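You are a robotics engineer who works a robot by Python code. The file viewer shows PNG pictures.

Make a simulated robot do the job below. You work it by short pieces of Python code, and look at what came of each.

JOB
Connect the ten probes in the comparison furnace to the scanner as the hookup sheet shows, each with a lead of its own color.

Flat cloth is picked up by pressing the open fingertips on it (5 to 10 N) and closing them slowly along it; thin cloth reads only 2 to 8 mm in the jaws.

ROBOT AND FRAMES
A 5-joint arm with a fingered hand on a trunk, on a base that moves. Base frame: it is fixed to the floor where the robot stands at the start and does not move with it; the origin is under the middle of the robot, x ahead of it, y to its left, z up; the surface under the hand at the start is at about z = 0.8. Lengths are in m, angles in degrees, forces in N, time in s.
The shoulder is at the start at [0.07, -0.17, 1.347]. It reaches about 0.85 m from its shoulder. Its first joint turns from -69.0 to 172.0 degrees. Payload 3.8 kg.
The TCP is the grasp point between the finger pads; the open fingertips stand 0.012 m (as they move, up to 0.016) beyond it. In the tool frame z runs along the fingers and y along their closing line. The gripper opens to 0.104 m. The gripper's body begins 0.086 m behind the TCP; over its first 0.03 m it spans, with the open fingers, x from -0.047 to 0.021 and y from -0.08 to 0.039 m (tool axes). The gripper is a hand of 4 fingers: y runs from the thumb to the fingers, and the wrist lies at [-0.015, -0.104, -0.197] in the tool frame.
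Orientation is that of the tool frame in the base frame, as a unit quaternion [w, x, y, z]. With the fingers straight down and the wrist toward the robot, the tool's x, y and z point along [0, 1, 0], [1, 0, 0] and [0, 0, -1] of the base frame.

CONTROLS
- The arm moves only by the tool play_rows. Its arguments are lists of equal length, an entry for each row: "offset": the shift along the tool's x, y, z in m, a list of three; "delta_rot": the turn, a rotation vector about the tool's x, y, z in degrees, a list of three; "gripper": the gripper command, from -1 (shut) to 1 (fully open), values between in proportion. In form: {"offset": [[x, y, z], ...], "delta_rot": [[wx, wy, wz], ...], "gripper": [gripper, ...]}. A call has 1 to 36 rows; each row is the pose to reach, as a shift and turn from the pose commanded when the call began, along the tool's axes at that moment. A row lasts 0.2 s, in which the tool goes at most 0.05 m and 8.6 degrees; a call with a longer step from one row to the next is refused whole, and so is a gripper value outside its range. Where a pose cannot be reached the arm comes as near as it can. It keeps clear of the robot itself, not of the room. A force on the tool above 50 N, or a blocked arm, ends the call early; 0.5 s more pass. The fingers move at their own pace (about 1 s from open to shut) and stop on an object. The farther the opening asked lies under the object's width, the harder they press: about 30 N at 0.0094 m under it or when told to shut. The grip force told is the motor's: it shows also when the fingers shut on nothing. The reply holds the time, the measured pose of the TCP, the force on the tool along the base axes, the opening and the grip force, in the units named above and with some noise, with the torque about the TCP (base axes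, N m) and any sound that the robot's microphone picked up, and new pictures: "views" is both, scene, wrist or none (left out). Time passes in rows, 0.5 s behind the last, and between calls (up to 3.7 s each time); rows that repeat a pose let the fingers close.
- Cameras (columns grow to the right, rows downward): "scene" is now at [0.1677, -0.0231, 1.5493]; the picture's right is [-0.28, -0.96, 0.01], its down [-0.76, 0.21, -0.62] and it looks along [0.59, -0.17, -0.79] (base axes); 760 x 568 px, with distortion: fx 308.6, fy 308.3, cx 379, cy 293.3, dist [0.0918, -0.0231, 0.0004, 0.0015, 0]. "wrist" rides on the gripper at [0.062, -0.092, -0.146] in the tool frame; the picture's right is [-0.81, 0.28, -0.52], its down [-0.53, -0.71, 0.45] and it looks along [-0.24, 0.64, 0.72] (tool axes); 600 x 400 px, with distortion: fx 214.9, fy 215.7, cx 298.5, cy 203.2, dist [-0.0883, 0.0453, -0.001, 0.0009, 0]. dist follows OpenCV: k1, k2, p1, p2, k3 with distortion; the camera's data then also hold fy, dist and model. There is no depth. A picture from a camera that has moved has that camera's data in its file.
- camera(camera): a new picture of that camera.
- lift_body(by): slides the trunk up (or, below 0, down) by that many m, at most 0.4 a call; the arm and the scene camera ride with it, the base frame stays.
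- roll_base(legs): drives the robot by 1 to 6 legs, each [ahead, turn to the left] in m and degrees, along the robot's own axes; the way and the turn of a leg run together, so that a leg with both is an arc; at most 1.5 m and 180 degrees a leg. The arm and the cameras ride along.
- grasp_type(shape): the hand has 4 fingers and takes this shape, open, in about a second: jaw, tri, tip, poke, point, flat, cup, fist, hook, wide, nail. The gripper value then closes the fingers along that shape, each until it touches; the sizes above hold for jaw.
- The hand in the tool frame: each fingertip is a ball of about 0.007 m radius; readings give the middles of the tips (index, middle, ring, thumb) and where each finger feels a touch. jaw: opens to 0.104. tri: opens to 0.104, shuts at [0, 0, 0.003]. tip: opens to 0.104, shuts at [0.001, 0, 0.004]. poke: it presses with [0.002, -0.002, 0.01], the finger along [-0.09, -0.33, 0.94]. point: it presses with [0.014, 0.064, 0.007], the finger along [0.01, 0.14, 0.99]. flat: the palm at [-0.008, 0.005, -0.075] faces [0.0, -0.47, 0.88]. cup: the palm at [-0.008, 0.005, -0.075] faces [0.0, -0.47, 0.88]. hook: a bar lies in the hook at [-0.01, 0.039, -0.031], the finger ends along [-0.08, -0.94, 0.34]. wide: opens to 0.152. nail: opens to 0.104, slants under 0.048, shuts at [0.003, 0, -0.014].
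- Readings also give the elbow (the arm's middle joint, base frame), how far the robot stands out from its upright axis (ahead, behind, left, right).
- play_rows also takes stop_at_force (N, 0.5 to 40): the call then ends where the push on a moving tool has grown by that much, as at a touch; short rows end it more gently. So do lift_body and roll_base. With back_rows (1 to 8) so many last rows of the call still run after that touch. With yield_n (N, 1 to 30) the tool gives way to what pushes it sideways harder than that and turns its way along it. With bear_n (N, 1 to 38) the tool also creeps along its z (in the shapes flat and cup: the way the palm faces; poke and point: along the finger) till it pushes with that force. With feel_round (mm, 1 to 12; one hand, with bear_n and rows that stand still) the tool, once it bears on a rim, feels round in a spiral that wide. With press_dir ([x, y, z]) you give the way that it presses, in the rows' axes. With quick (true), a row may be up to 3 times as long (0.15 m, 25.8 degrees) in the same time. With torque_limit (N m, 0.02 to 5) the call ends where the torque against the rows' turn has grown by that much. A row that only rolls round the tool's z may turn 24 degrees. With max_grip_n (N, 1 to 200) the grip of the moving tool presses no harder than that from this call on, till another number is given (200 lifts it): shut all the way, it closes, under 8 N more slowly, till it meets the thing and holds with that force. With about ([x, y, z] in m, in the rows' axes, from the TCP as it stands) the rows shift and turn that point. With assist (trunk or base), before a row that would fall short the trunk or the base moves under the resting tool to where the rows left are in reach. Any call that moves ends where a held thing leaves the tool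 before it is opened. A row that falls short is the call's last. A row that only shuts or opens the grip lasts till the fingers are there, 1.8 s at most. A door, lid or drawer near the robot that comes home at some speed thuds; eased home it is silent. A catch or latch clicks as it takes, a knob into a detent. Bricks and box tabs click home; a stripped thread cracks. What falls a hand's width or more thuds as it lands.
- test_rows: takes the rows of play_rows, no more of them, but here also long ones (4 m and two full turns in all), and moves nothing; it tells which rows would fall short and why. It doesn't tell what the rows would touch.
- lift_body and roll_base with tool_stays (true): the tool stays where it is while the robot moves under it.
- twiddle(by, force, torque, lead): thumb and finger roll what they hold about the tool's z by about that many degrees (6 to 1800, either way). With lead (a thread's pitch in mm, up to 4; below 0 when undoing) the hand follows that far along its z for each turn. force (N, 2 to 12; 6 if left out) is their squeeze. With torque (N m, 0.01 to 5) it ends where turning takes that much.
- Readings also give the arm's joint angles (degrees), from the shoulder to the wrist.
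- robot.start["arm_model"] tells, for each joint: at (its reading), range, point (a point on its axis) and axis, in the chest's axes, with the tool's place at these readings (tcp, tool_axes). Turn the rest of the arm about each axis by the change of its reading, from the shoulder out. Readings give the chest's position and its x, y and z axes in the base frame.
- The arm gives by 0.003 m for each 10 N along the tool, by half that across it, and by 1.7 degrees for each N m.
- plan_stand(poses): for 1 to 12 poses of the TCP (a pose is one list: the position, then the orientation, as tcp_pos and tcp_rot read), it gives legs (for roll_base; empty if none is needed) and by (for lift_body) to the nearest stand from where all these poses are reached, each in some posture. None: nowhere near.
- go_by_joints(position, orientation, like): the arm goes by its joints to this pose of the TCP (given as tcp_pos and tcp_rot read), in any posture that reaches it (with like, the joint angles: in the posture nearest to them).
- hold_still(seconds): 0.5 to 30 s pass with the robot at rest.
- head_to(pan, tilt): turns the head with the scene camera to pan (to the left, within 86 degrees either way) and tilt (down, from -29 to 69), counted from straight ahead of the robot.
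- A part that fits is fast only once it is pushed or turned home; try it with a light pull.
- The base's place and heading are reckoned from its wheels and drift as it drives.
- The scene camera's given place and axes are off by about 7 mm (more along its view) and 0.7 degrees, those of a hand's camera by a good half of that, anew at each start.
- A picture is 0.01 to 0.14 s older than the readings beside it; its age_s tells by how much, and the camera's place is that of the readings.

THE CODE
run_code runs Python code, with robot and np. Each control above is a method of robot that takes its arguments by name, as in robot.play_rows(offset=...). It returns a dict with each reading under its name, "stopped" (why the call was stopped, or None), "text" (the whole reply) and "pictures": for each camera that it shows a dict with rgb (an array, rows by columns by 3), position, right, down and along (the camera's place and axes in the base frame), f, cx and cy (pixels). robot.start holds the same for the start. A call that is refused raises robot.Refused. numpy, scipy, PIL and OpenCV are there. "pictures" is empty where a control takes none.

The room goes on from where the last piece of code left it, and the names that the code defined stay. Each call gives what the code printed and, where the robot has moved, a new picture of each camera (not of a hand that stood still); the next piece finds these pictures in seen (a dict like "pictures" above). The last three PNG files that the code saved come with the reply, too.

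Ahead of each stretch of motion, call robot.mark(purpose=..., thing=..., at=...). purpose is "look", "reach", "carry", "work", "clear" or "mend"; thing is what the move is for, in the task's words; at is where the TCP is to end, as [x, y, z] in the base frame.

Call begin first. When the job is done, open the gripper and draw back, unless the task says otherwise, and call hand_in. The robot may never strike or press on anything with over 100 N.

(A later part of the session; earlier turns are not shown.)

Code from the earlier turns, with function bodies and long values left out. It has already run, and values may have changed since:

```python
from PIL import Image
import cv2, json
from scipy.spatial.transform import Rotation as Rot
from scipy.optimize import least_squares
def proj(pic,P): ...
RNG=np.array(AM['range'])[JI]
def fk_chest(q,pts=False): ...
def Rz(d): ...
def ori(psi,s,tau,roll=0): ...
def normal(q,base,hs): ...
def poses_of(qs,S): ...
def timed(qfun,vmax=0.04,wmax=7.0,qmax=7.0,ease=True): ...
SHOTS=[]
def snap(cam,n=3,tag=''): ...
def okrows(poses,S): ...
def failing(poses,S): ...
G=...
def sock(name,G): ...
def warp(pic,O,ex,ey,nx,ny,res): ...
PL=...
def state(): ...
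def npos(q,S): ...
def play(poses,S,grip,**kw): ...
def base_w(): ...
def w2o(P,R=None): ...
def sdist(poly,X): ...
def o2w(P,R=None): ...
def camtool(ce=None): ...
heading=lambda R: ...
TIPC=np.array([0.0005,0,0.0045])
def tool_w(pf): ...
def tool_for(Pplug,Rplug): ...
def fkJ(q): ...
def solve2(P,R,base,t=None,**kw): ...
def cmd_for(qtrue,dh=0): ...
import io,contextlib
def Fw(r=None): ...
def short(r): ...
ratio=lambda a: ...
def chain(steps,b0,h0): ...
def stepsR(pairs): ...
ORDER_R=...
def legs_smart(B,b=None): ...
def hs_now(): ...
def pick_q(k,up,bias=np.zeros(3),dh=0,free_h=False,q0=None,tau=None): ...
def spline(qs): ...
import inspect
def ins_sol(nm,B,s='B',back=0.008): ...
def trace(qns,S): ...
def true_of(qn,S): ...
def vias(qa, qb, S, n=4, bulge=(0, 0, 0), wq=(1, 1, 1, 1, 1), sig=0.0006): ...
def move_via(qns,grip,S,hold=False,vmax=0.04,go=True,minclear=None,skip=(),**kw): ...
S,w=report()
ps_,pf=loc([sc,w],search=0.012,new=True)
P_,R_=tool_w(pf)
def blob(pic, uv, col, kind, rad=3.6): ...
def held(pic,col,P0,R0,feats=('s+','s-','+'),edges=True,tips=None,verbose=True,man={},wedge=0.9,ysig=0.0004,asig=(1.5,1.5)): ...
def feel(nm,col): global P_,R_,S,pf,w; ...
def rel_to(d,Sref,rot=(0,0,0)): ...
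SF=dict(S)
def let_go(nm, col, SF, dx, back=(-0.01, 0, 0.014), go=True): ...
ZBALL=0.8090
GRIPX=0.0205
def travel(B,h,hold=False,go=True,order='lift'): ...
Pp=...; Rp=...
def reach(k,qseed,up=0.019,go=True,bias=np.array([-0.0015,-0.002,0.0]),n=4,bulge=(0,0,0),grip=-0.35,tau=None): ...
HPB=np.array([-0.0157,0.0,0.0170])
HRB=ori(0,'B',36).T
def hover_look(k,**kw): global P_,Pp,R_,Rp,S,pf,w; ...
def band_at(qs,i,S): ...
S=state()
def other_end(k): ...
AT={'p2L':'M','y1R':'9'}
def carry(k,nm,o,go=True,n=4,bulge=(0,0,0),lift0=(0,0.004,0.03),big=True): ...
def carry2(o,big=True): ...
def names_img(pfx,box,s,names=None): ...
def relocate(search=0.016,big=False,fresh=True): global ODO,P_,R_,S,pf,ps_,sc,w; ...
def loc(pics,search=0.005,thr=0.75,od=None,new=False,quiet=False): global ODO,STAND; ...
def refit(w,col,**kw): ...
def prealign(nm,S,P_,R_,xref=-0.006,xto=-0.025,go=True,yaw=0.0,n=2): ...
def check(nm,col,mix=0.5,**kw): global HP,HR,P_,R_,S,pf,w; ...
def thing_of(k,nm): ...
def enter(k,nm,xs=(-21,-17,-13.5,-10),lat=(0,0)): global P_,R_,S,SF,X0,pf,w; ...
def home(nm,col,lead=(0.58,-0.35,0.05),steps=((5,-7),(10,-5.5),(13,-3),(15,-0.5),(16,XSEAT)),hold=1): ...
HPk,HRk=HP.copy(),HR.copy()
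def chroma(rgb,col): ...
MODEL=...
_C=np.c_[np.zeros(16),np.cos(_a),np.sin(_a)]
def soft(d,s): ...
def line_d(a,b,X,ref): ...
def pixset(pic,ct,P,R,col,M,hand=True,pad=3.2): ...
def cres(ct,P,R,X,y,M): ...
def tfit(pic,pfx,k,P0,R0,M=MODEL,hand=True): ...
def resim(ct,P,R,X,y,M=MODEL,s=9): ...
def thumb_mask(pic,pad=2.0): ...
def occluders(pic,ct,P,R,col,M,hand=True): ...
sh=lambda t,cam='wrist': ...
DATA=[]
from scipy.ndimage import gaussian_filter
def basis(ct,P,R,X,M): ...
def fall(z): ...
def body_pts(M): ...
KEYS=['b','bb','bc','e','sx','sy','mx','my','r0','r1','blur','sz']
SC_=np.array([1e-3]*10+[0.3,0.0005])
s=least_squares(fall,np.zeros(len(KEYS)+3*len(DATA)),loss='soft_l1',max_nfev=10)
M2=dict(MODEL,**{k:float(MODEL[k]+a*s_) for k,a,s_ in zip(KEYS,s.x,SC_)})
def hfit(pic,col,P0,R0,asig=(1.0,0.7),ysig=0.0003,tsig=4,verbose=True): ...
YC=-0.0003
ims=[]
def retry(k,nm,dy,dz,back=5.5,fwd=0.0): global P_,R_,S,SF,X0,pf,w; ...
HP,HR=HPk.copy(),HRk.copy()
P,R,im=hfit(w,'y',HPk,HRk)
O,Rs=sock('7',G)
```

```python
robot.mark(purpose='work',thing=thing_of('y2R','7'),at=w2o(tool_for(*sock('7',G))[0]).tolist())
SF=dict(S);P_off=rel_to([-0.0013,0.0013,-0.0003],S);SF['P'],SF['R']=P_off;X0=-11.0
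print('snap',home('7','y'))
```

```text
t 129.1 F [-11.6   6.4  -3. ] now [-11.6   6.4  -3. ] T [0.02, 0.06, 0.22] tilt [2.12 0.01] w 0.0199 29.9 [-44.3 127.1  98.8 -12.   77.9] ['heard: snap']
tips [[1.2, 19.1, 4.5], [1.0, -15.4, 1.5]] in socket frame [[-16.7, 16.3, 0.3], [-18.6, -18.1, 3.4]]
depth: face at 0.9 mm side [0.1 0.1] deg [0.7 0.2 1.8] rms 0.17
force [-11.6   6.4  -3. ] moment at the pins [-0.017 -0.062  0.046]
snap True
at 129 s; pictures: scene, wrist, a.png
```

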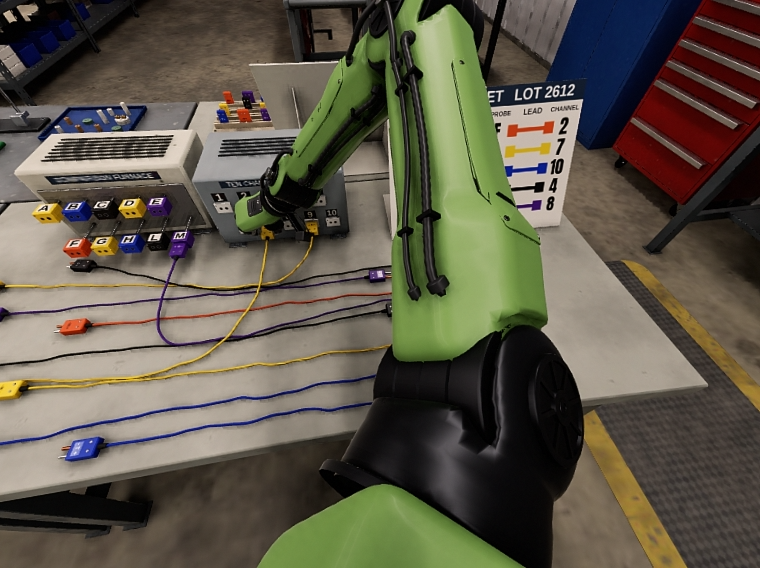

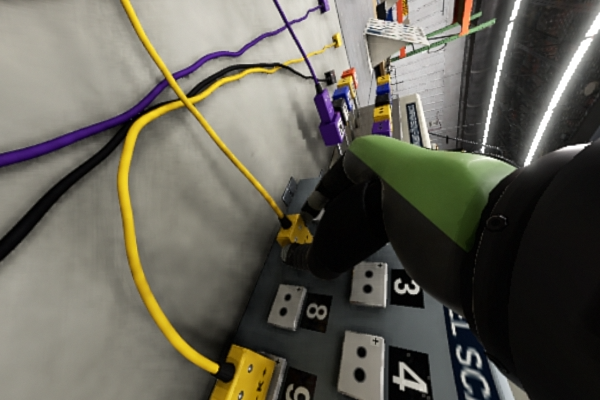

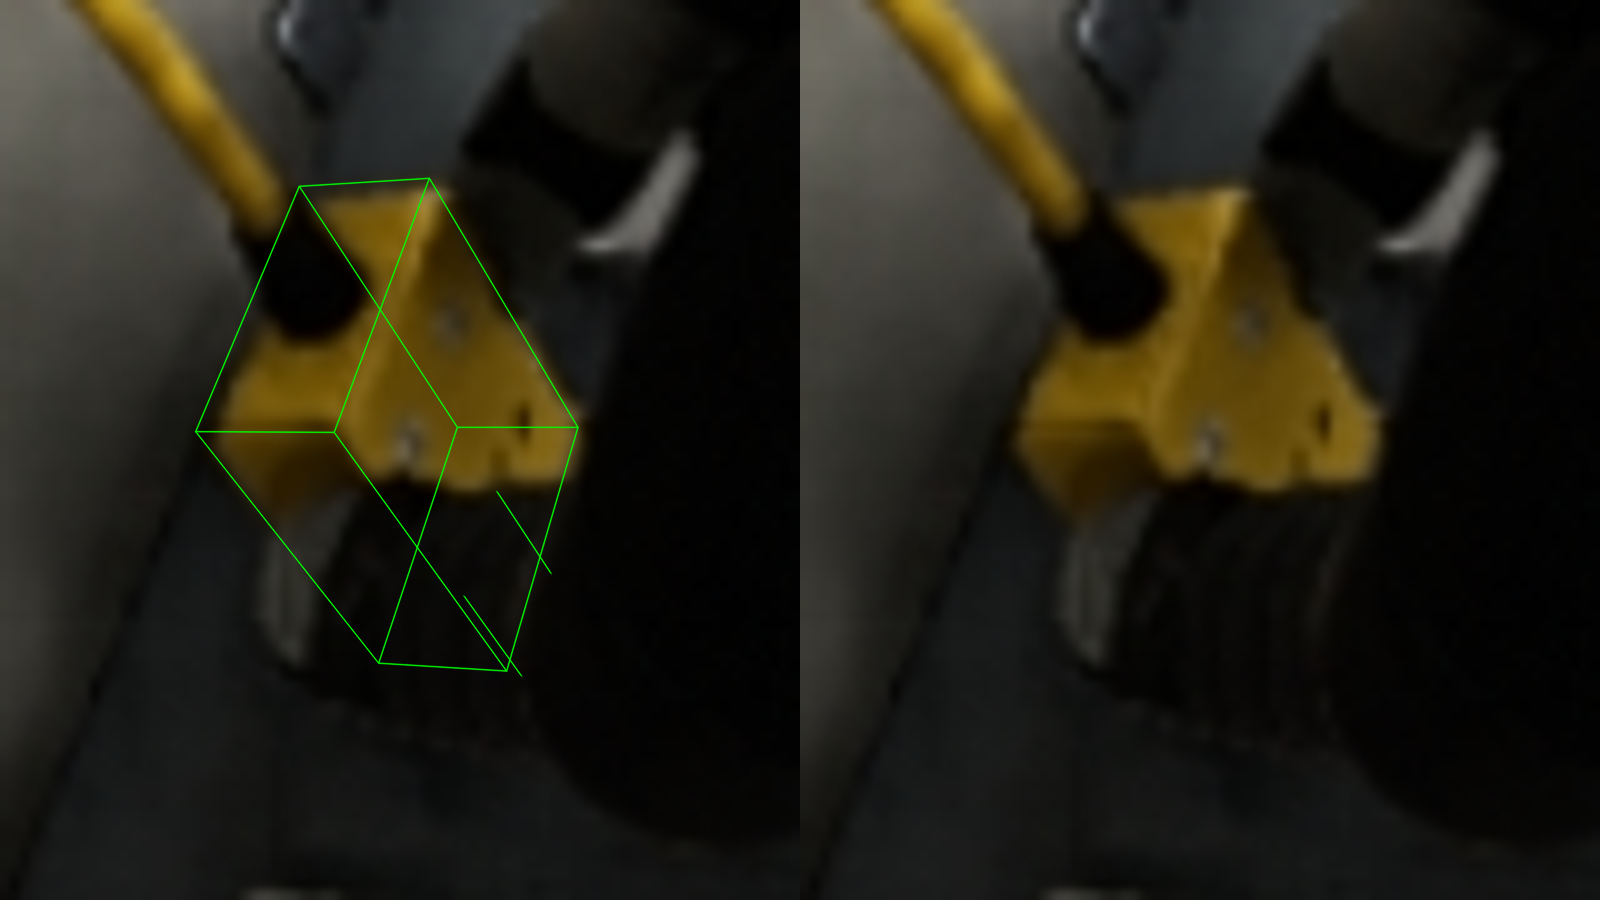

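```python
r=let_go('7','y',SF,0.0125);AT['y2R']='7';feel('7','y')
def refit(w,col,quiet=True,**kw):
    with contextlib.redirect_stdout(io.StringIO()):
        Pa,Ra,im=held(w,col,HP,HR,asig=(0.7,0.5),**kw);Pb,Rb_,_=held(w,col,Pa,Ra,edges=False,asig=(0.7,0.5),**kw) if col!='k' else (Pa,Ra,0)
        Pc,Rc,_=hfit(w,col,HP,HR) if col!='k' else (Pa,Ra,0)
    print('fits (pin tip in tool; tau):',[(((P+R[:,0]*0.015)*1e3).round(1).tolist(),round(float(np.degrees(np.arctan2(R[2,0],-R[2,2]))),1)) for P,R in ((Pa,Ra),(Pb,Rb_),(Pc,Rc))])
    return (Pa+Pb+2*Pc)/4,Rot.from_matrix([Ra,Rb_,Rc,Rc]).mean().as_matrix(),im
CH=chain(stepsR(ORDER_R[2:]),base_w(),hs_now())
```

```text
t 131.2 F [-0.9  1.6 -0.9] now [-0.9  1.6 -0.9] T [-0.03, -0.04, 0.03] tilt [2.25 0.01] w 0.0351 0.2 [-40.6 124.5 103.7 -15.9  75.1] []
tips [[-0.3, 24.0, 4.9], [0.0, -25.1, 3.4]] in socket frame [[-27.8, 23.6, 14.8], [-29.0, -25.5, 14.3]]
depth: face at 0.8 mm side [0.  0.1] deg [ 0.4 -0.7  1.5] rms 0.19
force [-0.9  1.6 -0.9] moment at the pins [-0.049 -0.093 -0.026]
p2R  [ 0.141 -0.312 62.   ] cost 0.0 e 18 h 1.286 ru 1.7 ratio 0.36 [ -49.   55.  121. -102.   86.]
8    [ 0.155 -0.297 45.   ] cost 0.8 e 4 h 1.052 ru 1.6 ratio 0.25 [-36. 135. 109. -15.  77.]
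b1R  [-0.13  -0.741 92.   ] cost 0.8 e 20 h 1.273 ru 0.0 ratio 0.38 [   5.   48.   72. -105.   61.]
10   [ 0.155 -0.422 50.   ] cost 0.4 e 6 h 1.093 ru 1.3 ratio 0.24 [-40. 128. 110. -21.  74.]
b2R  [-0.066 -0.666 85.   ] cost 0.9 e 20 h 1.349 ru 1.7 ratio 0.43 [ -35.   42.  105. -105.   86.]
6    [ 0.155 -0.297 60.   ] cost 0.0 e 10 h 1.136 ru 0.8 ratio 0.28 [-45. 123. 107. -27.  75.]
p1R  [ 0.16  -0.305 69.864] cost 0.0 e 17 h 1.314 ru 1.3 ratio 0.40 [ -35.   50.  108. -100.   77.]
5    [ 0.13  -0.372 45.   ] cost 1.6 e 7 h 1.037 ru 1.9 ratio 0.27 [-36. 136. 104.  -9.  78.]
k1R  [ 0.154 -0.342 58.   ] cost 0.0 e 17 h 1.256 ru 0.9 ratio 0.37 [ -25.   53.  113. -105.   64.]
4    [ 0.155 -0.347 50.   ] cost 0.4 e 6 h 1.093 ru 1.3 ratio 0.24 [-40. 128. 110. -21.  74.]
oR   [ 0.156 -0.354 57.   ] cost 0.0 e 18 h 1.258 ru 1.5 ratio 0.34 [ -47.   61.  125. -102.   80.]
2    [ 0.155 -0.347 65.   ] cost 0.3 e 11 h 1.161 ru 0.8 ratio 0.25 [-46. 116. 105. -29.  72.]
k2R  [ 0.136 -0.384 86.   ] cost 1.1 e 21 h 1.341 ru 1.9 ratio 0.42 [ -46.   42.  111. -104.   93.]
1    [ 0.155 -0.272 60.   ] cost 0.0 e 10 h 1.136 ru 0.8 ratio 0.28 [-45. 123. 107. -27.  75.]
y3R  [ 0.056 -0.466 85.   ] cost 1.1 e 21 h 1.341 ru 1.9 ratio 0.42 [ -46.   42.  111. -104.   93.]
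3    [ 0.155 -0.322 55.   ] cost 0.5 e 7 h 1.125 ru 1.1 ratio 0.23 [-42. 122. 109. -24.  71.]
at 131 s; pictures: scene, wrist, a.png
```

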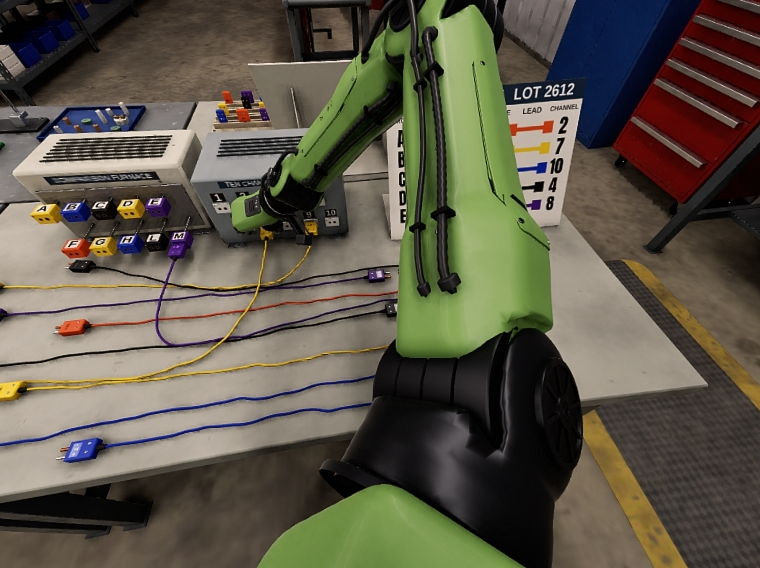

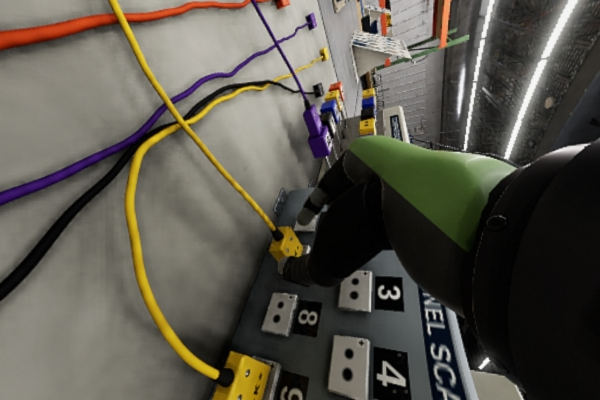

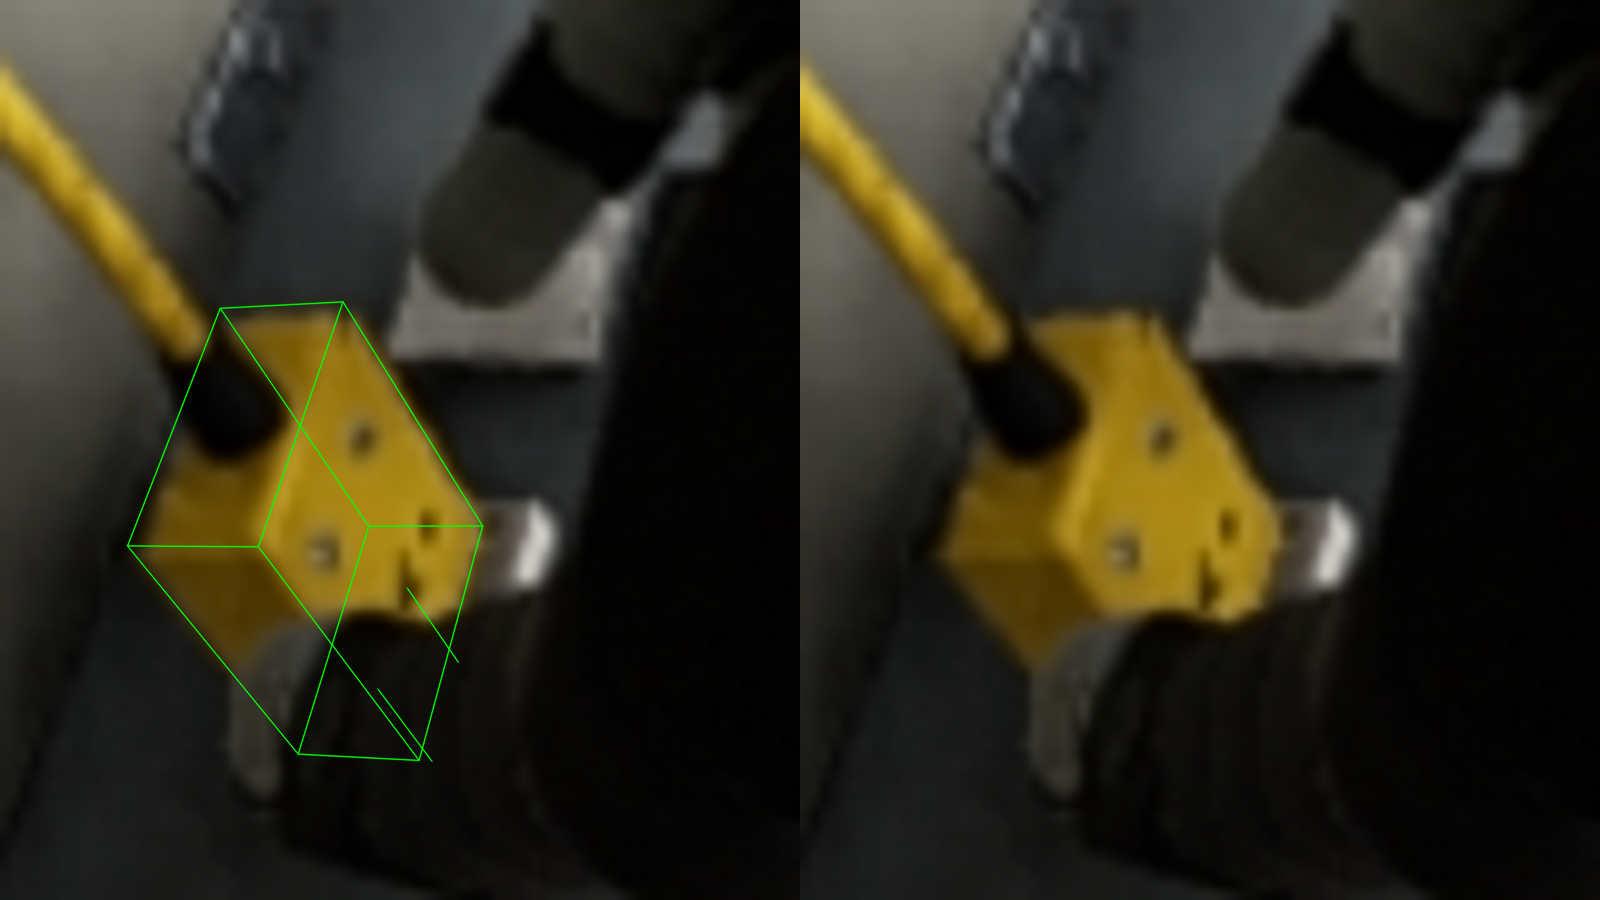

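```python
HP,HR=HPB.copy(),HRB.copy()
def pick_sol(k,B,tau=None):
    u,v,psi=PL[k];s='A' if k[-1]=='L' else 'B';R=ori(psi,s,tau or (35 if s=='A' else 37));c=np.array([u,v,ZBALL])+Rz(psi)[:,0]*(0.0175-GRIPX)
    return solve2(c-R@TIPC,R,np.array(B,float),margin=3,hmax=1.47)
def pr_sol(tag,so):
    for a_ in so: print(tag,'e %.0f h %.3f ru %.1f ratio %.2f m %.0f'%(a_['ep']*1e3,a_['h'],a_['ru'],ratio(a_),a_['m']),a_['q'].round())
b0=base_w()
for th in (46,50,54,58,62): pr_sol('pick %d'%th,pick_sol('p2R',(b0[0],b0[1],th)))
for th in (44,46,48,50,52,54): pr_sol('ins %d'%th,ins_sol('8',np.array((b0[0],b0[1],th))))
```

```text
pick 54 e 20 h 1.245 ru 1.4 ratio 0.34 m 7 [ -39.   57.  127. -108.   74.]
pick 58 e 19 h 1.274 ru 1.5 ratio 0.36 m 12 [ -45.   56.  123. -103.   81.]
pick 62 e 17 h 1.297 ru 1.6 ratio 0.37 m 16 [-49.  55. 119. -99.  87.]
ins 44 e 6 h 1.018 ru 1.8 ratio 0.29 m 7 [-35. 140. 102.  -5.  83.]
ins 46 e 7 h 1.052 ru 1.9 ratio 0.26 m 12 [-37. 135. 104.  -9.  79.]
ins 48 e 8 h 1.080 ru 1.9 ratio 0.23 m 17 [-39. 130. 104. -12.  75.]
ins 50 e 8 h 1.105 ru 2.0 ratio 0.20 m 22 [-40. 125. 105. -15.  71.]
ins 52 e 8 h 1.127 ru 2.2 ratio 0.17 m 25 [-41. 120. 105. -16.  67.]
ins 54 e 8 h 1.149 ru 2.5 ratio 0.14 m 24 [-42. 114. 105. -18.  63.]
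at 131 s; pictures: none, as the robot has not moved
```

```python
def go_pick(k,B=None,name='',n=4,tau=None,bulge=(0,0,0),look=True,**kw):
    B=base_w() if B is None else np.array(B,float);a_=min(pick_sol(k,B,tau),key=lambda a:a['ep'])
    robot.mark(purpose='reach',thing=name,at=w2o(np.array([*PL[k][:2],0.812])).tolist())
    moved=bool(legs_smart(B));travel(B,a_['h'])
    if moved: relocate()
    r=reach(k,a_['q'],n=n,tau=tau,bulge=bulge)
    if r is not None and not r['stopped'] and 'out of reach' not in r['text'] and look: hover_look(k,**kw)
    return r
r=go_pick('p2R',None,'scanner plug of the purple lead of probe M')
```

```text
dh 0.130 legs [] base u max 0.135 leg clear 0.235
[('plug7', 5, 3, 0), ('scanner', 17, 8, 0), ('plug9', 44, 4, 0)] [('scanner', 24, 0, 0), ('plug7', 132, 3, 0), ('furnace', 136, 1, 0)] hand ends [ 0.852 -0.12   0.996]
t 133.2 F [-0.2  0.2  0.9] now [-0.2  0.2  0.9] T [-0.01, -0.02, -0.01] tilt [2.26 0.02] w 0.0351 0.2 [-40.5 124.6 104.8 -17.   75.3] []
pick q [ -40.   57.  127. -107.   75.] turn err [-0.2  0.8 -0. ] e 19 free dh -0.005
path rows 21 offset [8, 5, 3, 1, 3, 11, 40, 37, 34, 23, 16, 17, 18, 19, 19, 20, 20, 20, 20, 20, 20] min ratio 0.15 bands [(-4.2, 1.4), (-4.2, 1.4), (-4.9, 1.4), (-6.3, 1.4)] clear [('table', 20, 0, 20), ('scanner', 25, 0, 0), ('sheet', 88, 0, 12)] rows [9, 17] fail
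NOT RUN
at 133 s; pictures: scene, wrist
```

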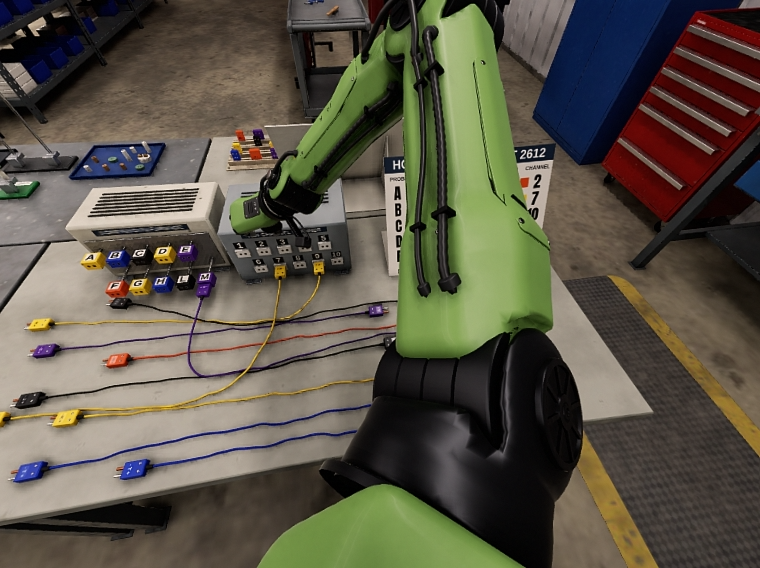

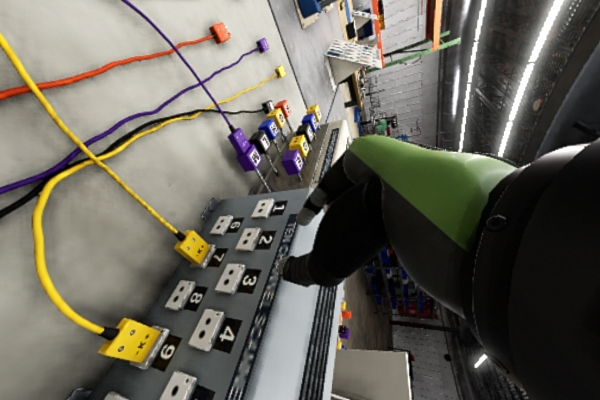

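```python
S=state();a_=min(pick_sol('p2R',base_w()),key=lambda a:a['ep']);bias=np.array([-0.0015,-0.002,0.0])
q2=pick_q('p2R',0.019,bias,q0=a_['q'])[0];q1=pick_q('p2R',0.059,bias,q0=q2)[0];qn1,qn2=cmd_for(q1)[0],cmd_for(q2)[0]
V=vias(S['q'],qn1,S,4)+[qn1,qn2];print(np.round(V));trace(V,S);qs=timed(spline([S['q']]+V),0.04,7.5,8.0);print(okrows(poses_of(qs,S),S));print([round(float(normal(q,(0,0,0),1.3)[1]),3) for q in qs])
```

```text
[[ -36.  102.  116.  -43.   71.]
 [ -35.   94.  126.  -67.   72.]
 [ -45.   89.  130.  -81.   81.]
 [ -43.   74.  131.  -97.   89.]
 [ -51.   70.  132. -106.   95.]
 [ -37.   56.  122. -106.   70.]]
[-39. 117. 101. -13.  72.] [ 0.871 -0.13   0.985] psi -3 pitch -0 roll 3 e 8 ratio 0.16
[-38. 113. 105. -21.  71.] [ 0.863 -0.148  0.976] psi -8 pitch -0 roll 6 e 5 ratio 0.15
[-38. 109. 109. -29.  71.] [ 0.853 -0.165  0.969] psi -13 pitch -0 roll 8 e 3 ratio 0.15
[-37. 105. 113. -37.  71.] [ 0.844 -0.181  0.964] psi -18 pitch -0 roll 10 e 1 ratio 0.17
[-36. 101. 116. -45.  71.] [ 0.833 -0.196  0.963] psi -24 pitch -0 roll 12 e 3 ratio 0.18
[-36.  99. 120. -52.  71.] [ 0.819 -0.218  0.953] psi -29 pitch -1 roll 12 e 11 ratio 0.20
[-35.  96. 124. -60.  72.] [ 0.798 -0.25   0.934] psi -34 pitch -1 roll 10 e 40 ratio 0.23
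[-35.  94. 127. -68.  73.] [ 0.792 -0.272  0.938] psi -40 pitch 0 roll 12 e 37 ratio 0.29
[-39.  92. 128. -73.  75.] [ 0.774 -0.301  0.92 ] psi -45 pitch 0 roll 10 e 34 ratio 0.54
[-42.  91. 129. -77.  78.] [ 0.761 -0.323  0.909] psi -49 pitch -0 roll 9 e 23 ratio 0.22
[-45.  88. 130. -82.  82.] [ 0.755 -0.345  0.909] psi -56 pitch -2 roll 11 e 16 ratio 0.22
[-44.  84. 130. -87.  84.] [ 0.746 -0.366  0.903] psi -63 pitch -3 roll 12 e 17 ratio 0.25
[-44.  79. 130. -91.  86.] [ 0.732 -0.388  0.893] psi -70 pitch -5 roll 12 e 18 ratio 0.27
[-43.  75. 131. -95.  88.] [ 0.716 -0.408  0.883] psi -77 pitch -7 roll 12 e 19 ratio 0.29
[ -45.   72.  131. -100.   91.] [ 0.696 -0.434  0.877] psi -84 pitch -6 roll 12 e 19 ratio 0.29
[ -49.   71.  132. -104.   94.] [ 0.673 -0.466  0.87 ] psi -89 pitch -4 roll 12 e 20 ratio 0.29
[ -51.   67.  132. -106.   94.] [ 0.647 -0.489  0.856] psi -93 pitch -2 roll 9 e 20 ratio 0.30
[ -47.   62.  128. -106.   86.] [ 0.642 -0.497  0.842] psi -94 pitch 0 roll 6 e 20 ratio 0.32
[ -42.   59.  125. -106.   78.] [ 0.647 -0.493  0.834] psi -94 pitch 3 roll 3 e 20 ratio 0.34
[ -39.   57.  123. -106.   73.] [ 0.653 -0.487  0.83 ] psi -93 pitch 4 roll 1 e 20 ratio 0.35
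[ -37.   56.  122. -106.   70.] [ 0.657 -0.483  0.829] psi -93 pitch 4 roll 0 e 20 ratio 0.35
row 8, 9, 16, 17 (row 8: the arm can't take that pose from this posture; short by 0.007 m and 1.0 degrees; another posture of the arm reaches the last pose; with assist the robot looks for a place from which the rows are in reach)
[0.182, 0.159, 0.134, 0.109, 0.084, 0.06, 0.038, 0.015, 0.004, 0.013, 0.029, 0.046, 0.063, 0.081, 0.098, 0.108, 0.119, 0.138, 0.153, 0.163, 0.167]
at 133 s; pictures: scene, wrist
```

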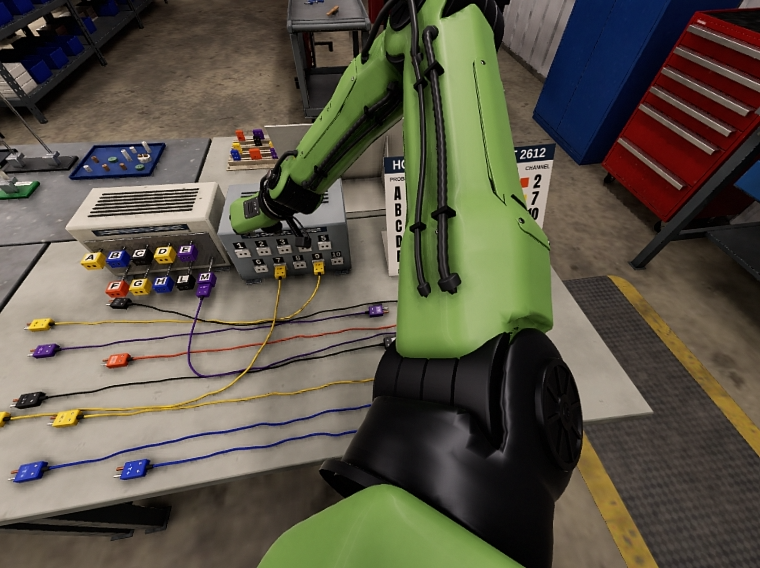

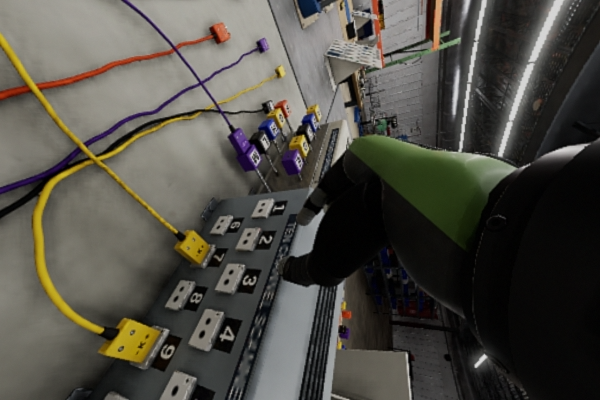

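```python
def smin(q):
    _,_,Jp,Jr=fkJ(q);return np.linalg.svd(np.r_[Jp,Jr],compute_uv=False)[-1]
print(smin(np.array([-39,92,128,-73,75.])),smin(np.array([-37,105,113,-37,71.])),normal(np.array([-37,105,113,-37,71.]),(0,0,0),1.3)[1])
def opt_path(qa,qb,S,d0=(0,0,0),d1=(0,0,0),N=14,sv0=0.045,side=(0,-1,0,0.8,0),mid=(0,0,0),q6lim=105):
    Pa,_,_=true_of(qa,S);Pb,_,_=true_of(qb,S);cw=lambda q:o2w(S['c']+S['Rch']@fk_chest(q)[0]);ea,eb=Pa-cw(qa),Pb-cw(qb);ts=np.linspace(0,1,N+1)
    B1=Pa+(np.array(d0) if np.any(d0) else (Pb-Pa)/3);B2=Pb+(np.array(d1) if np.any(d1) else (Pa-Pb)/3)
    ref=[(1-t)**3*Pa+3*t*(1-t)**2*B1+3*t*t*(1-t)*B2+t**3*Pb+np.array(mid)*16*t*t*(1-t)**2 for t in ts];sg=0.002+0.022*np.sin(np.pi*ts)**2
    lo=RNG[:,0]+9;hi=RNG[:,1]-9;lo[3]=-q6lim;lo=np.minimum(lo,np.minimum(qa,qb));hi=np.maximum(hi,np.maximum(qa,qb))
    def f(x):
        Q=np.r_[[qa],x.reshape(-1,5),[qb]];r=[(np.diff(Q,2,axis=0)/1.2).ravel(),(np.diff(Q,axis=0)/7).ravel()]
        for i in range(1,N):
            p1,R1,Jp,Jr=fkJ(Q[i]);P=o2w(S['c']+S['Rch']@p1)+ea*(1-ts[i])+eb*ts[i];sv=np.linalg.svd(np.r_[Jp,Jr],compute_uv=False)[-1]
            r.append(np.r_[(P-ref[i])/sg[i],max(0,sv0-sv)*250,np.clip(lo-Q[i],0,None)*2+np.clip(Q[i]-hi,0,None)*2])
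        return np.concatenate(r)
    x0=np.array([qa+(qb-qa)*t+np.array(side)*12*np.sin(np.pi*t) for t in ts[1:-1]]).ravel()
    s=least_squares(f,x0,max_nfev=25);return list(s.x.reshape(-1,5))+[qb]
V=opt_path(S['q'],qn2,S,d0=(-0.09,-0.04,0),d1=(0,0,0.11));trace(V,S);move_via(V,-0.35,S,go=False);print([round(float(smin(q)),3) for q in V])
```

```text
0.004338688443250976 0.10821724601819166 0.10821724601819169
[-40. 119. 101. -13.  72.] [ 0.87  -0.123  0.989] psi -2 pitch 0 roll 2 e 9 ratio 0.17
[-39. 118. 105. -21.  72.] [ 0.86  -0.129  0.988] psi -4 pitch 2 roll 3 e 7 ratio 0.19
[-39. 117. 110. -29.  72.] [ 0.851 -0.137  0.987] psi -8 pitch 5 roll 4 e 5 ratio 0.23
[-40. 116. 114. -37.  71.] [ 0.84  -0.147  0.984] psi -11 pitch 6 roll 4 e 5 ratio 0.27
[-40. 115. 118. -45.  71.] [ 0.828 -0.164  0.977] psi -14 pitch 7 roll 5 e 11 ratio 0.32
[-41. 114. 121. -53.  71.] [ 0.816 -0.184  0.969] psi -18 pitch 9 roll 4 e 17 ratio 0.39
[-43. 113. 125. -61.  71.] [ 0.805 -0.207  0.965] psi -21 pitch 11 roll 4 e 19 ratio 0.47
[-44. 111. 128. -68.  71.] [ 0.796 -0.23   0.967] psi -25 pitch 13 roll 5 e 15 ratio 0.55
[-46. 109. 131. -76.  71.] [ 0.787 -0.263  0.967] psi -30 pitch 15 roll 4 e 16 ratio 0.52
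[-47. 105. 133. -84.  71.] [ 0.775 -0.303  0.963] psi -37 pitch 16 roll 4 e 18 ratio 0.40
[-48. 100. 134. -90.  71.] [ 0.76  -0.34   0.955] psi -44 pitch 16 roll 4 e 19 ratio 0.29
[-49.  94. 135. -94.  71.] [ 0.745 -0.374  0.944] psi -51 pitch 15 roll 4 e 19 ratio 0.23
[-49.  87. 135. -98.  71.] [ 0.727 -0.406  0.93 ] psi -58 pitch 14 roll 3 e 20 ratio 0.23
[ -48.   80.  135. -101.   71.] [ 0.707 -0.431  0.914] psi -65 pitch 12 roll 2 e 20 ratio 0.25
[ -47.   74.  134. -103.   71.] [ 0.688 -0.452  0.897] psi -72 pitch 10 roll 2 e 21 ratio 0.28
[ -44.   67.  131. -105.   71.] [ 0.673 -0.468  0.877] psi -79 pitch 8 roll 1 e 21 ratio 0.30
[ -41.   61.  127. -106.   70.] [ 0.663 -0.48   0.855] psi -86 pitch 6 roll 1 e 20 ratio 0.33
[ -38.   57.  124. -106.   70.] [ 0.658 -0.483  0.837] psi -91 pitch 5 roll 1 e 20 ratio 0.34
[ -37.   56.  122. -106.   70.] [ 0.657 -0.483  0.829] psi -93 pitch 4 roll 0 e 20 ratio 0.35
path rows 19 offset [9, 7, 5, 5, 11, 17, 19, 15, 16, 18, 19, 19, 20, 20, 21, 21, 20, 20, 20] min ratio 0.17 bands [(-4.2, 1.4), (-4.9, 2.8)] clear [('table', 20, 0, 18), ('scanner', 27, 0, 0), ('sheet', 93, 0, 12)] rows [17] fail
NOT RUN
[0.146, 0.102, 0.068, 0.047, 0.041, 0.043, 0.047, 0.056, 0.067, 0.081, 0.098, 0.119, 0.143, 0.167]
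at 133 s; pictures: scene, wrist
```

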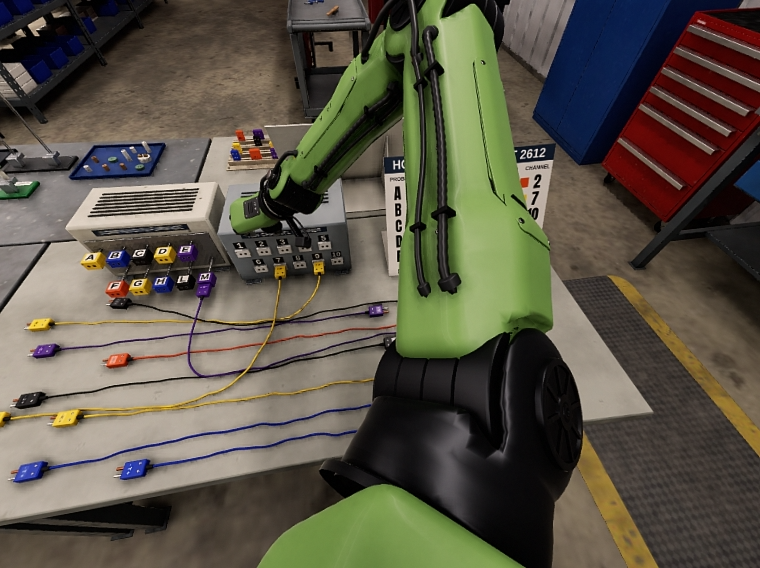

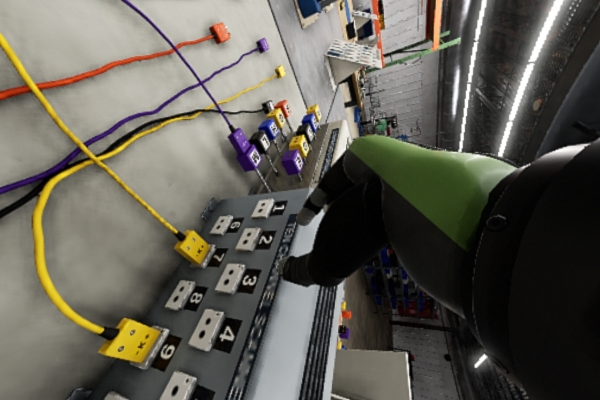

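```python
qs=timed(spline([S['q']]+V),0.04,7.5,8.0);ps=poses_of(qs,S);print(okrows(ps,S))
for i in (14,15,16,17,18): print(i+1,qs[i].round(1),band_at(qs,i,S)[:2])
qs2=timed(spline([S['q']]+V),0.03,5.5,5.5);print(len(qs2),okrows(poses_of(qs2,S),S))
V=opt_path(S['q'],qn2,S,d0=(-0.09,-0.04,0),d1=(0,0,0.11),q6lim=101);print(np.round(V)[-6:])
```

```text
row 16, 17 (row 16: the arm can't take that pose from this posture; short by 0.008 m and 3.0 degrees; another posture of the arm reaches the last pose; with assist the robot looks for a place from which the rows are in reach)
15 [ -46.7   73.8  133.9 -103.4   70.7] (np.float64(-7.0), np.float64(2.8000000000000025))
16 [ -44.4   67.5  131.4 -105.    70.5] (np.float64(-7.0), np.float64(2.1000000000000014))
17 [ -41.3   61.5  127.4 -105.8   70.4] (np.float64(-7.0), np.float64(2.8000000000000025))
18 [ -38.4   57.4  123.9 -105.8   70.4] (np.float64(-7.0), np.float64(3.5000000000000036))
19 [ -37.1   55.7  122.3 -105.8   70.4] (np.float64(-7.0), np.float64(3.5000000000000036))
26 row 15, 16, 17, 18 (row 15: the arm can't take that pose from this posture; short by 0.012 m and 1.0 degrees; another posture of the arm reaches the last pose; with assist the robot looks for a place from which the rows are in reach)
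[[ -49.   86.  135.  -98.   71.]
 [ -48.   80.  135. -101.   71.]
 [ -46.   73.  134. -104.   71.]
 [ -44.   67.  131. -105.   71.]
 [ -41.   61.  127. -106.   70.]
 [ -37.   56.  122. -106.   70.]]
at 133 s; pictures: scene, wrist
```

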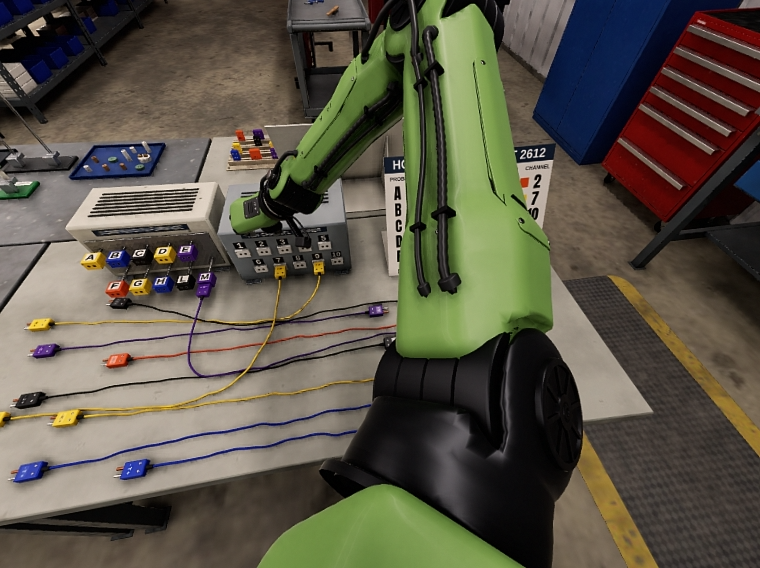

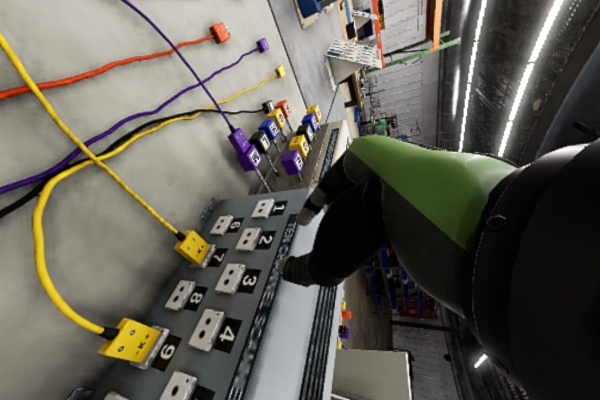

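```python
src=inspect.getsource(opt_path).replace("lo[3]=-q6lim;","lo[3]=-q6lim;hi[2]=q4lim;").replace("q6lim=105)","q6lim=104,q4lim=130)");exec(src)
def band_at(qs,i,S):
    idx=sorted(set(list(range(0,i,2))+[i]))[-10:];ps=poses_of([qs[j] for j in idx],S);nn=npos(qs[i],S);ds=np.arange(-9.2,9.3,0.8)
    f=failing(ps+[ps[-1]]*2+[(ps[-1][0]+d*1e-3*nn,ps[-1][1]) for d in ds],S);ok=[d for j,d in enumerate(ds) if len(ps)+3+j not in f]
    return (min(ok),max(ok),nn) if ok else None
def centred(qs,S,verbose=False):
    ps=poses_of(qs,S);rt=np.array([ratio(dict(n=normal(q,(0,0,0),1.3)[0])) for q in qs]);f0=okrows(ps,S)
    if rt.min()>0.3 and not f0: return ps,None,''
    nn=[npos(q,S) for q in qs];sv=[smin(q) for q in qs]
    for i in range(1,len(nn)):
        if nn[i]@nn[i-1]<0: nn[i]=-nn[i]
    I=[i for i in sorted({0,int(rt.argmin()),len(qs)-1,*range(0,len(qs),3)}) if rt[i]<0.42 and sv[i]>0.035] or [0];bs=[band_at(qs,i,S) for i in I]
    if any(b is None for b in bs): return ps,'no band',''
    cen=np.interp(np.arange(len(qs)),I,[(b[0]+b[1])/2*np.sign(b[2]@nn[i]) for b,i in zip(bs,I)])
    out=[(P+d*1e-3*n_,R) for (P,R),n_,d in zip(ps,nn,cen)];f=sorted(failing(out,S));bad=[i for i in f if rt[i-1]>0.2 or i==len(qs)]
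    return out,('rows %s fail'%f if bad else None),'centres '+str(np.round(cen[I],1).tolist())+(' (test doubts %s)'%f if f else '')
def reach(k,qseed,up=0.019,go=True,bias=np.array([-0.0015,-0.002,0.0]),grip=-0.35,tau=None,d0=(-0.09,-0.03,0),d1=(0,0,0.11),**kw):
    S=state();q2,_,e2,res=pick_q(k,up,bias,q0=qseed,tau=tau);q0_,_,e0,_=pick_q(k,0,bias,q0=q2,tau=tau);qn2=cmd_for(q2)[0]
    print('pick q',q0_.round(),'turn err',e0.round(1),'e %.0f'%(cmd_for(q0_)[1]*1e3));kw={a:b for a,b in kw.items() if a not in('n','bulge')}
    V=opt_path(S['q'],qn2,S,d0=d0,d1=d1,**kw);print('min sv %.3f'%min(smin(q) for q in V))
    if not go: trace(V,S)
    return move_via(V,grip,S,go=go,minclear=8)
def fine(r): return r is not None and not r['stopped'] and 'out of reach' not in r['text']
r=reach('p2R',a_['q'])
if fine(r): hover_look('p2R')
```

```text
pick q [ -40.   57.  127. -107.   75.] turn err [-0.2  0.8 -0. ] e 19
min sv 0.037
path rows 18 offset [7, 2, 3, 8, 12, 14, 24, 22, 15, 20, 21, 21, 21, 21, 21, 20, 20, 20] min ratio 0.11 centres [-1.2, -1.6, -2.4, -2.4, 2.8, 2.8, 2.8] clear [('table', 20, 0, 17), ('scanner', 31, 0, 0), ('sheet', 92, 1, 12)] 
t 137.3 F [ 0.8 -0.5  0.7] now [ 0.8 -0.5  0.7] T [-0.01, -0.01, -0.03] tilt [2.24 0.  ] w 0.0351 0.1 [ -38.5   57.3  128.5 -112.3   72.2] []
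loc [''] rms 0.06 pe  base [ 0.135 -0.305 53.988]
model-seen [0.  0.  1.7]
p2R centre [ 0.6609 -0.4645] psi -91.4 moved [ 1.9 -0.5] sd [0.5 0.5] 1.2 rms 0.08
tip centre in plug frame [-19.5  -3.2  19.5]
at 137 s; pictures: scene, wrist, a.png
```

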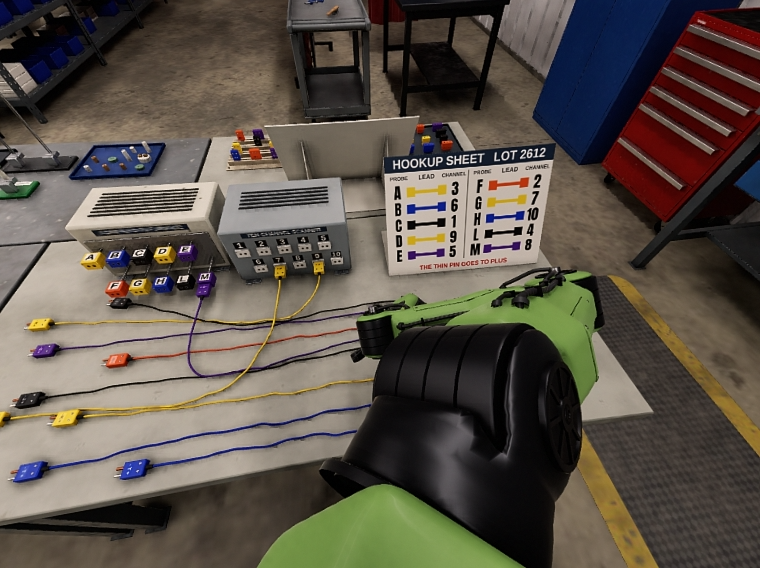

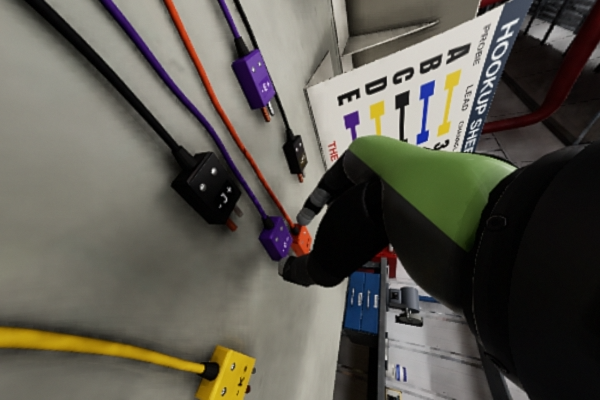

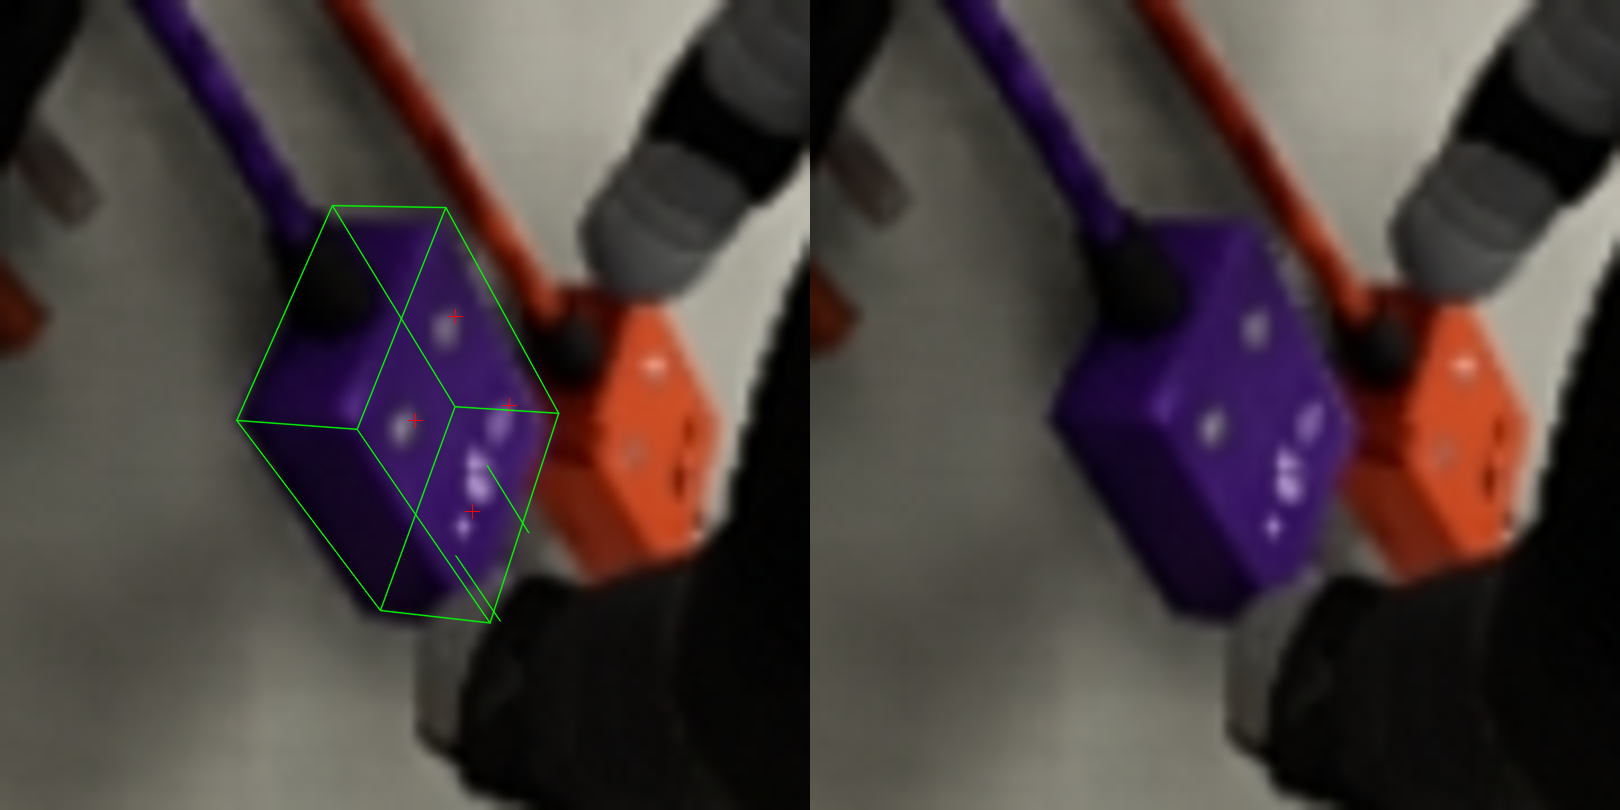

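```python
FEAT={'s+':(-0.0258,0.006,0.00635),'s-':(-0.0258,-0.006,0.00635),'+':(-0.0100,0.0064,0.00635),'-':(-0.0100,-0.0064,0.00635)};XSEAT=0.3
def marks_fit(pf,k,P0,R0,feats=('s+','s-','+','-')):
    x=np.zeros(3);pose=lambda x:(P0+np.r_[x[:2]*1e-3,0],Rz(x[2])@R0);tm=thumb_mask(pf,0) if pf['cam']=='wrist' else np.zeros((2000,2000),bool)
    for it in range(3):
        P,R=pose(x);pts={}
        for a in feats:
            uv=proj(pf,P+R@np.array(FEAT[a]));b=None if tm[int(round(uv[1])),int(round(uv[0]))] else blob(pf,uv,k[0],a)
            if b is not None: pts[a]=b
        s=least_squares(lambda x:np.r_[np.concatenate([(proj(pf,pose(x)[0]+pose(x)[1]@np.array(FEAT[a]))-b)/0.3 for a,b in pts.items()]),x/[3,3,1.5]],x,loss='soft_l1');x=s.x
    P,R=pose(x);c=P-R[:,0]*0.0175;print('marks',list(pts),'moved',x.round(1),'rms %.2f'%(np.sqrt(np.mean(s.fun[:-3]**2))*0.3),'centre',c[:2],'psi %.1f'%heading(R));return P,R
def plan_view(pf,P,R,z=0.802,res=0.0002):
    c=np.r_[(P-R[:,0]*GRIPX)[:2],z];im=np.ascontiguousarray(warp(pf,c,R[:,0],-R[:,1],500,500,res))
    for y in (0.0243,-0.0247): cv2.circle(im,(250,int(250-y/res)),int(0.0071/res),(0,255,0),1)
    cv2.rectangle(im,(int(250+(GRIPX-0.035)/res),int(250-0.0127/res)),(int(250+GRIPX/res),int(250+0.0127/res)),(0,255,0),1)
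    for y in range(-40,41,10): cv2.line(im,(0,int(250-y*1e-3/res)),(12,int(250-y*1e-3/res)),(255,255,255),1)
    return im
Pp,Rp=marks_fit(pf,'p2R',Pp,Rp);Image.fromarray(plan_view(pf,Pp,Rp)).save('a.png')
```

```text
marks ['s+', 's-', '+', '-'] moved [-2.6  1.8 -1.5] rms 0.20 centre [ 0.6588 -0.4628] psi -92.9
at 137 s; pictures: a.png
```

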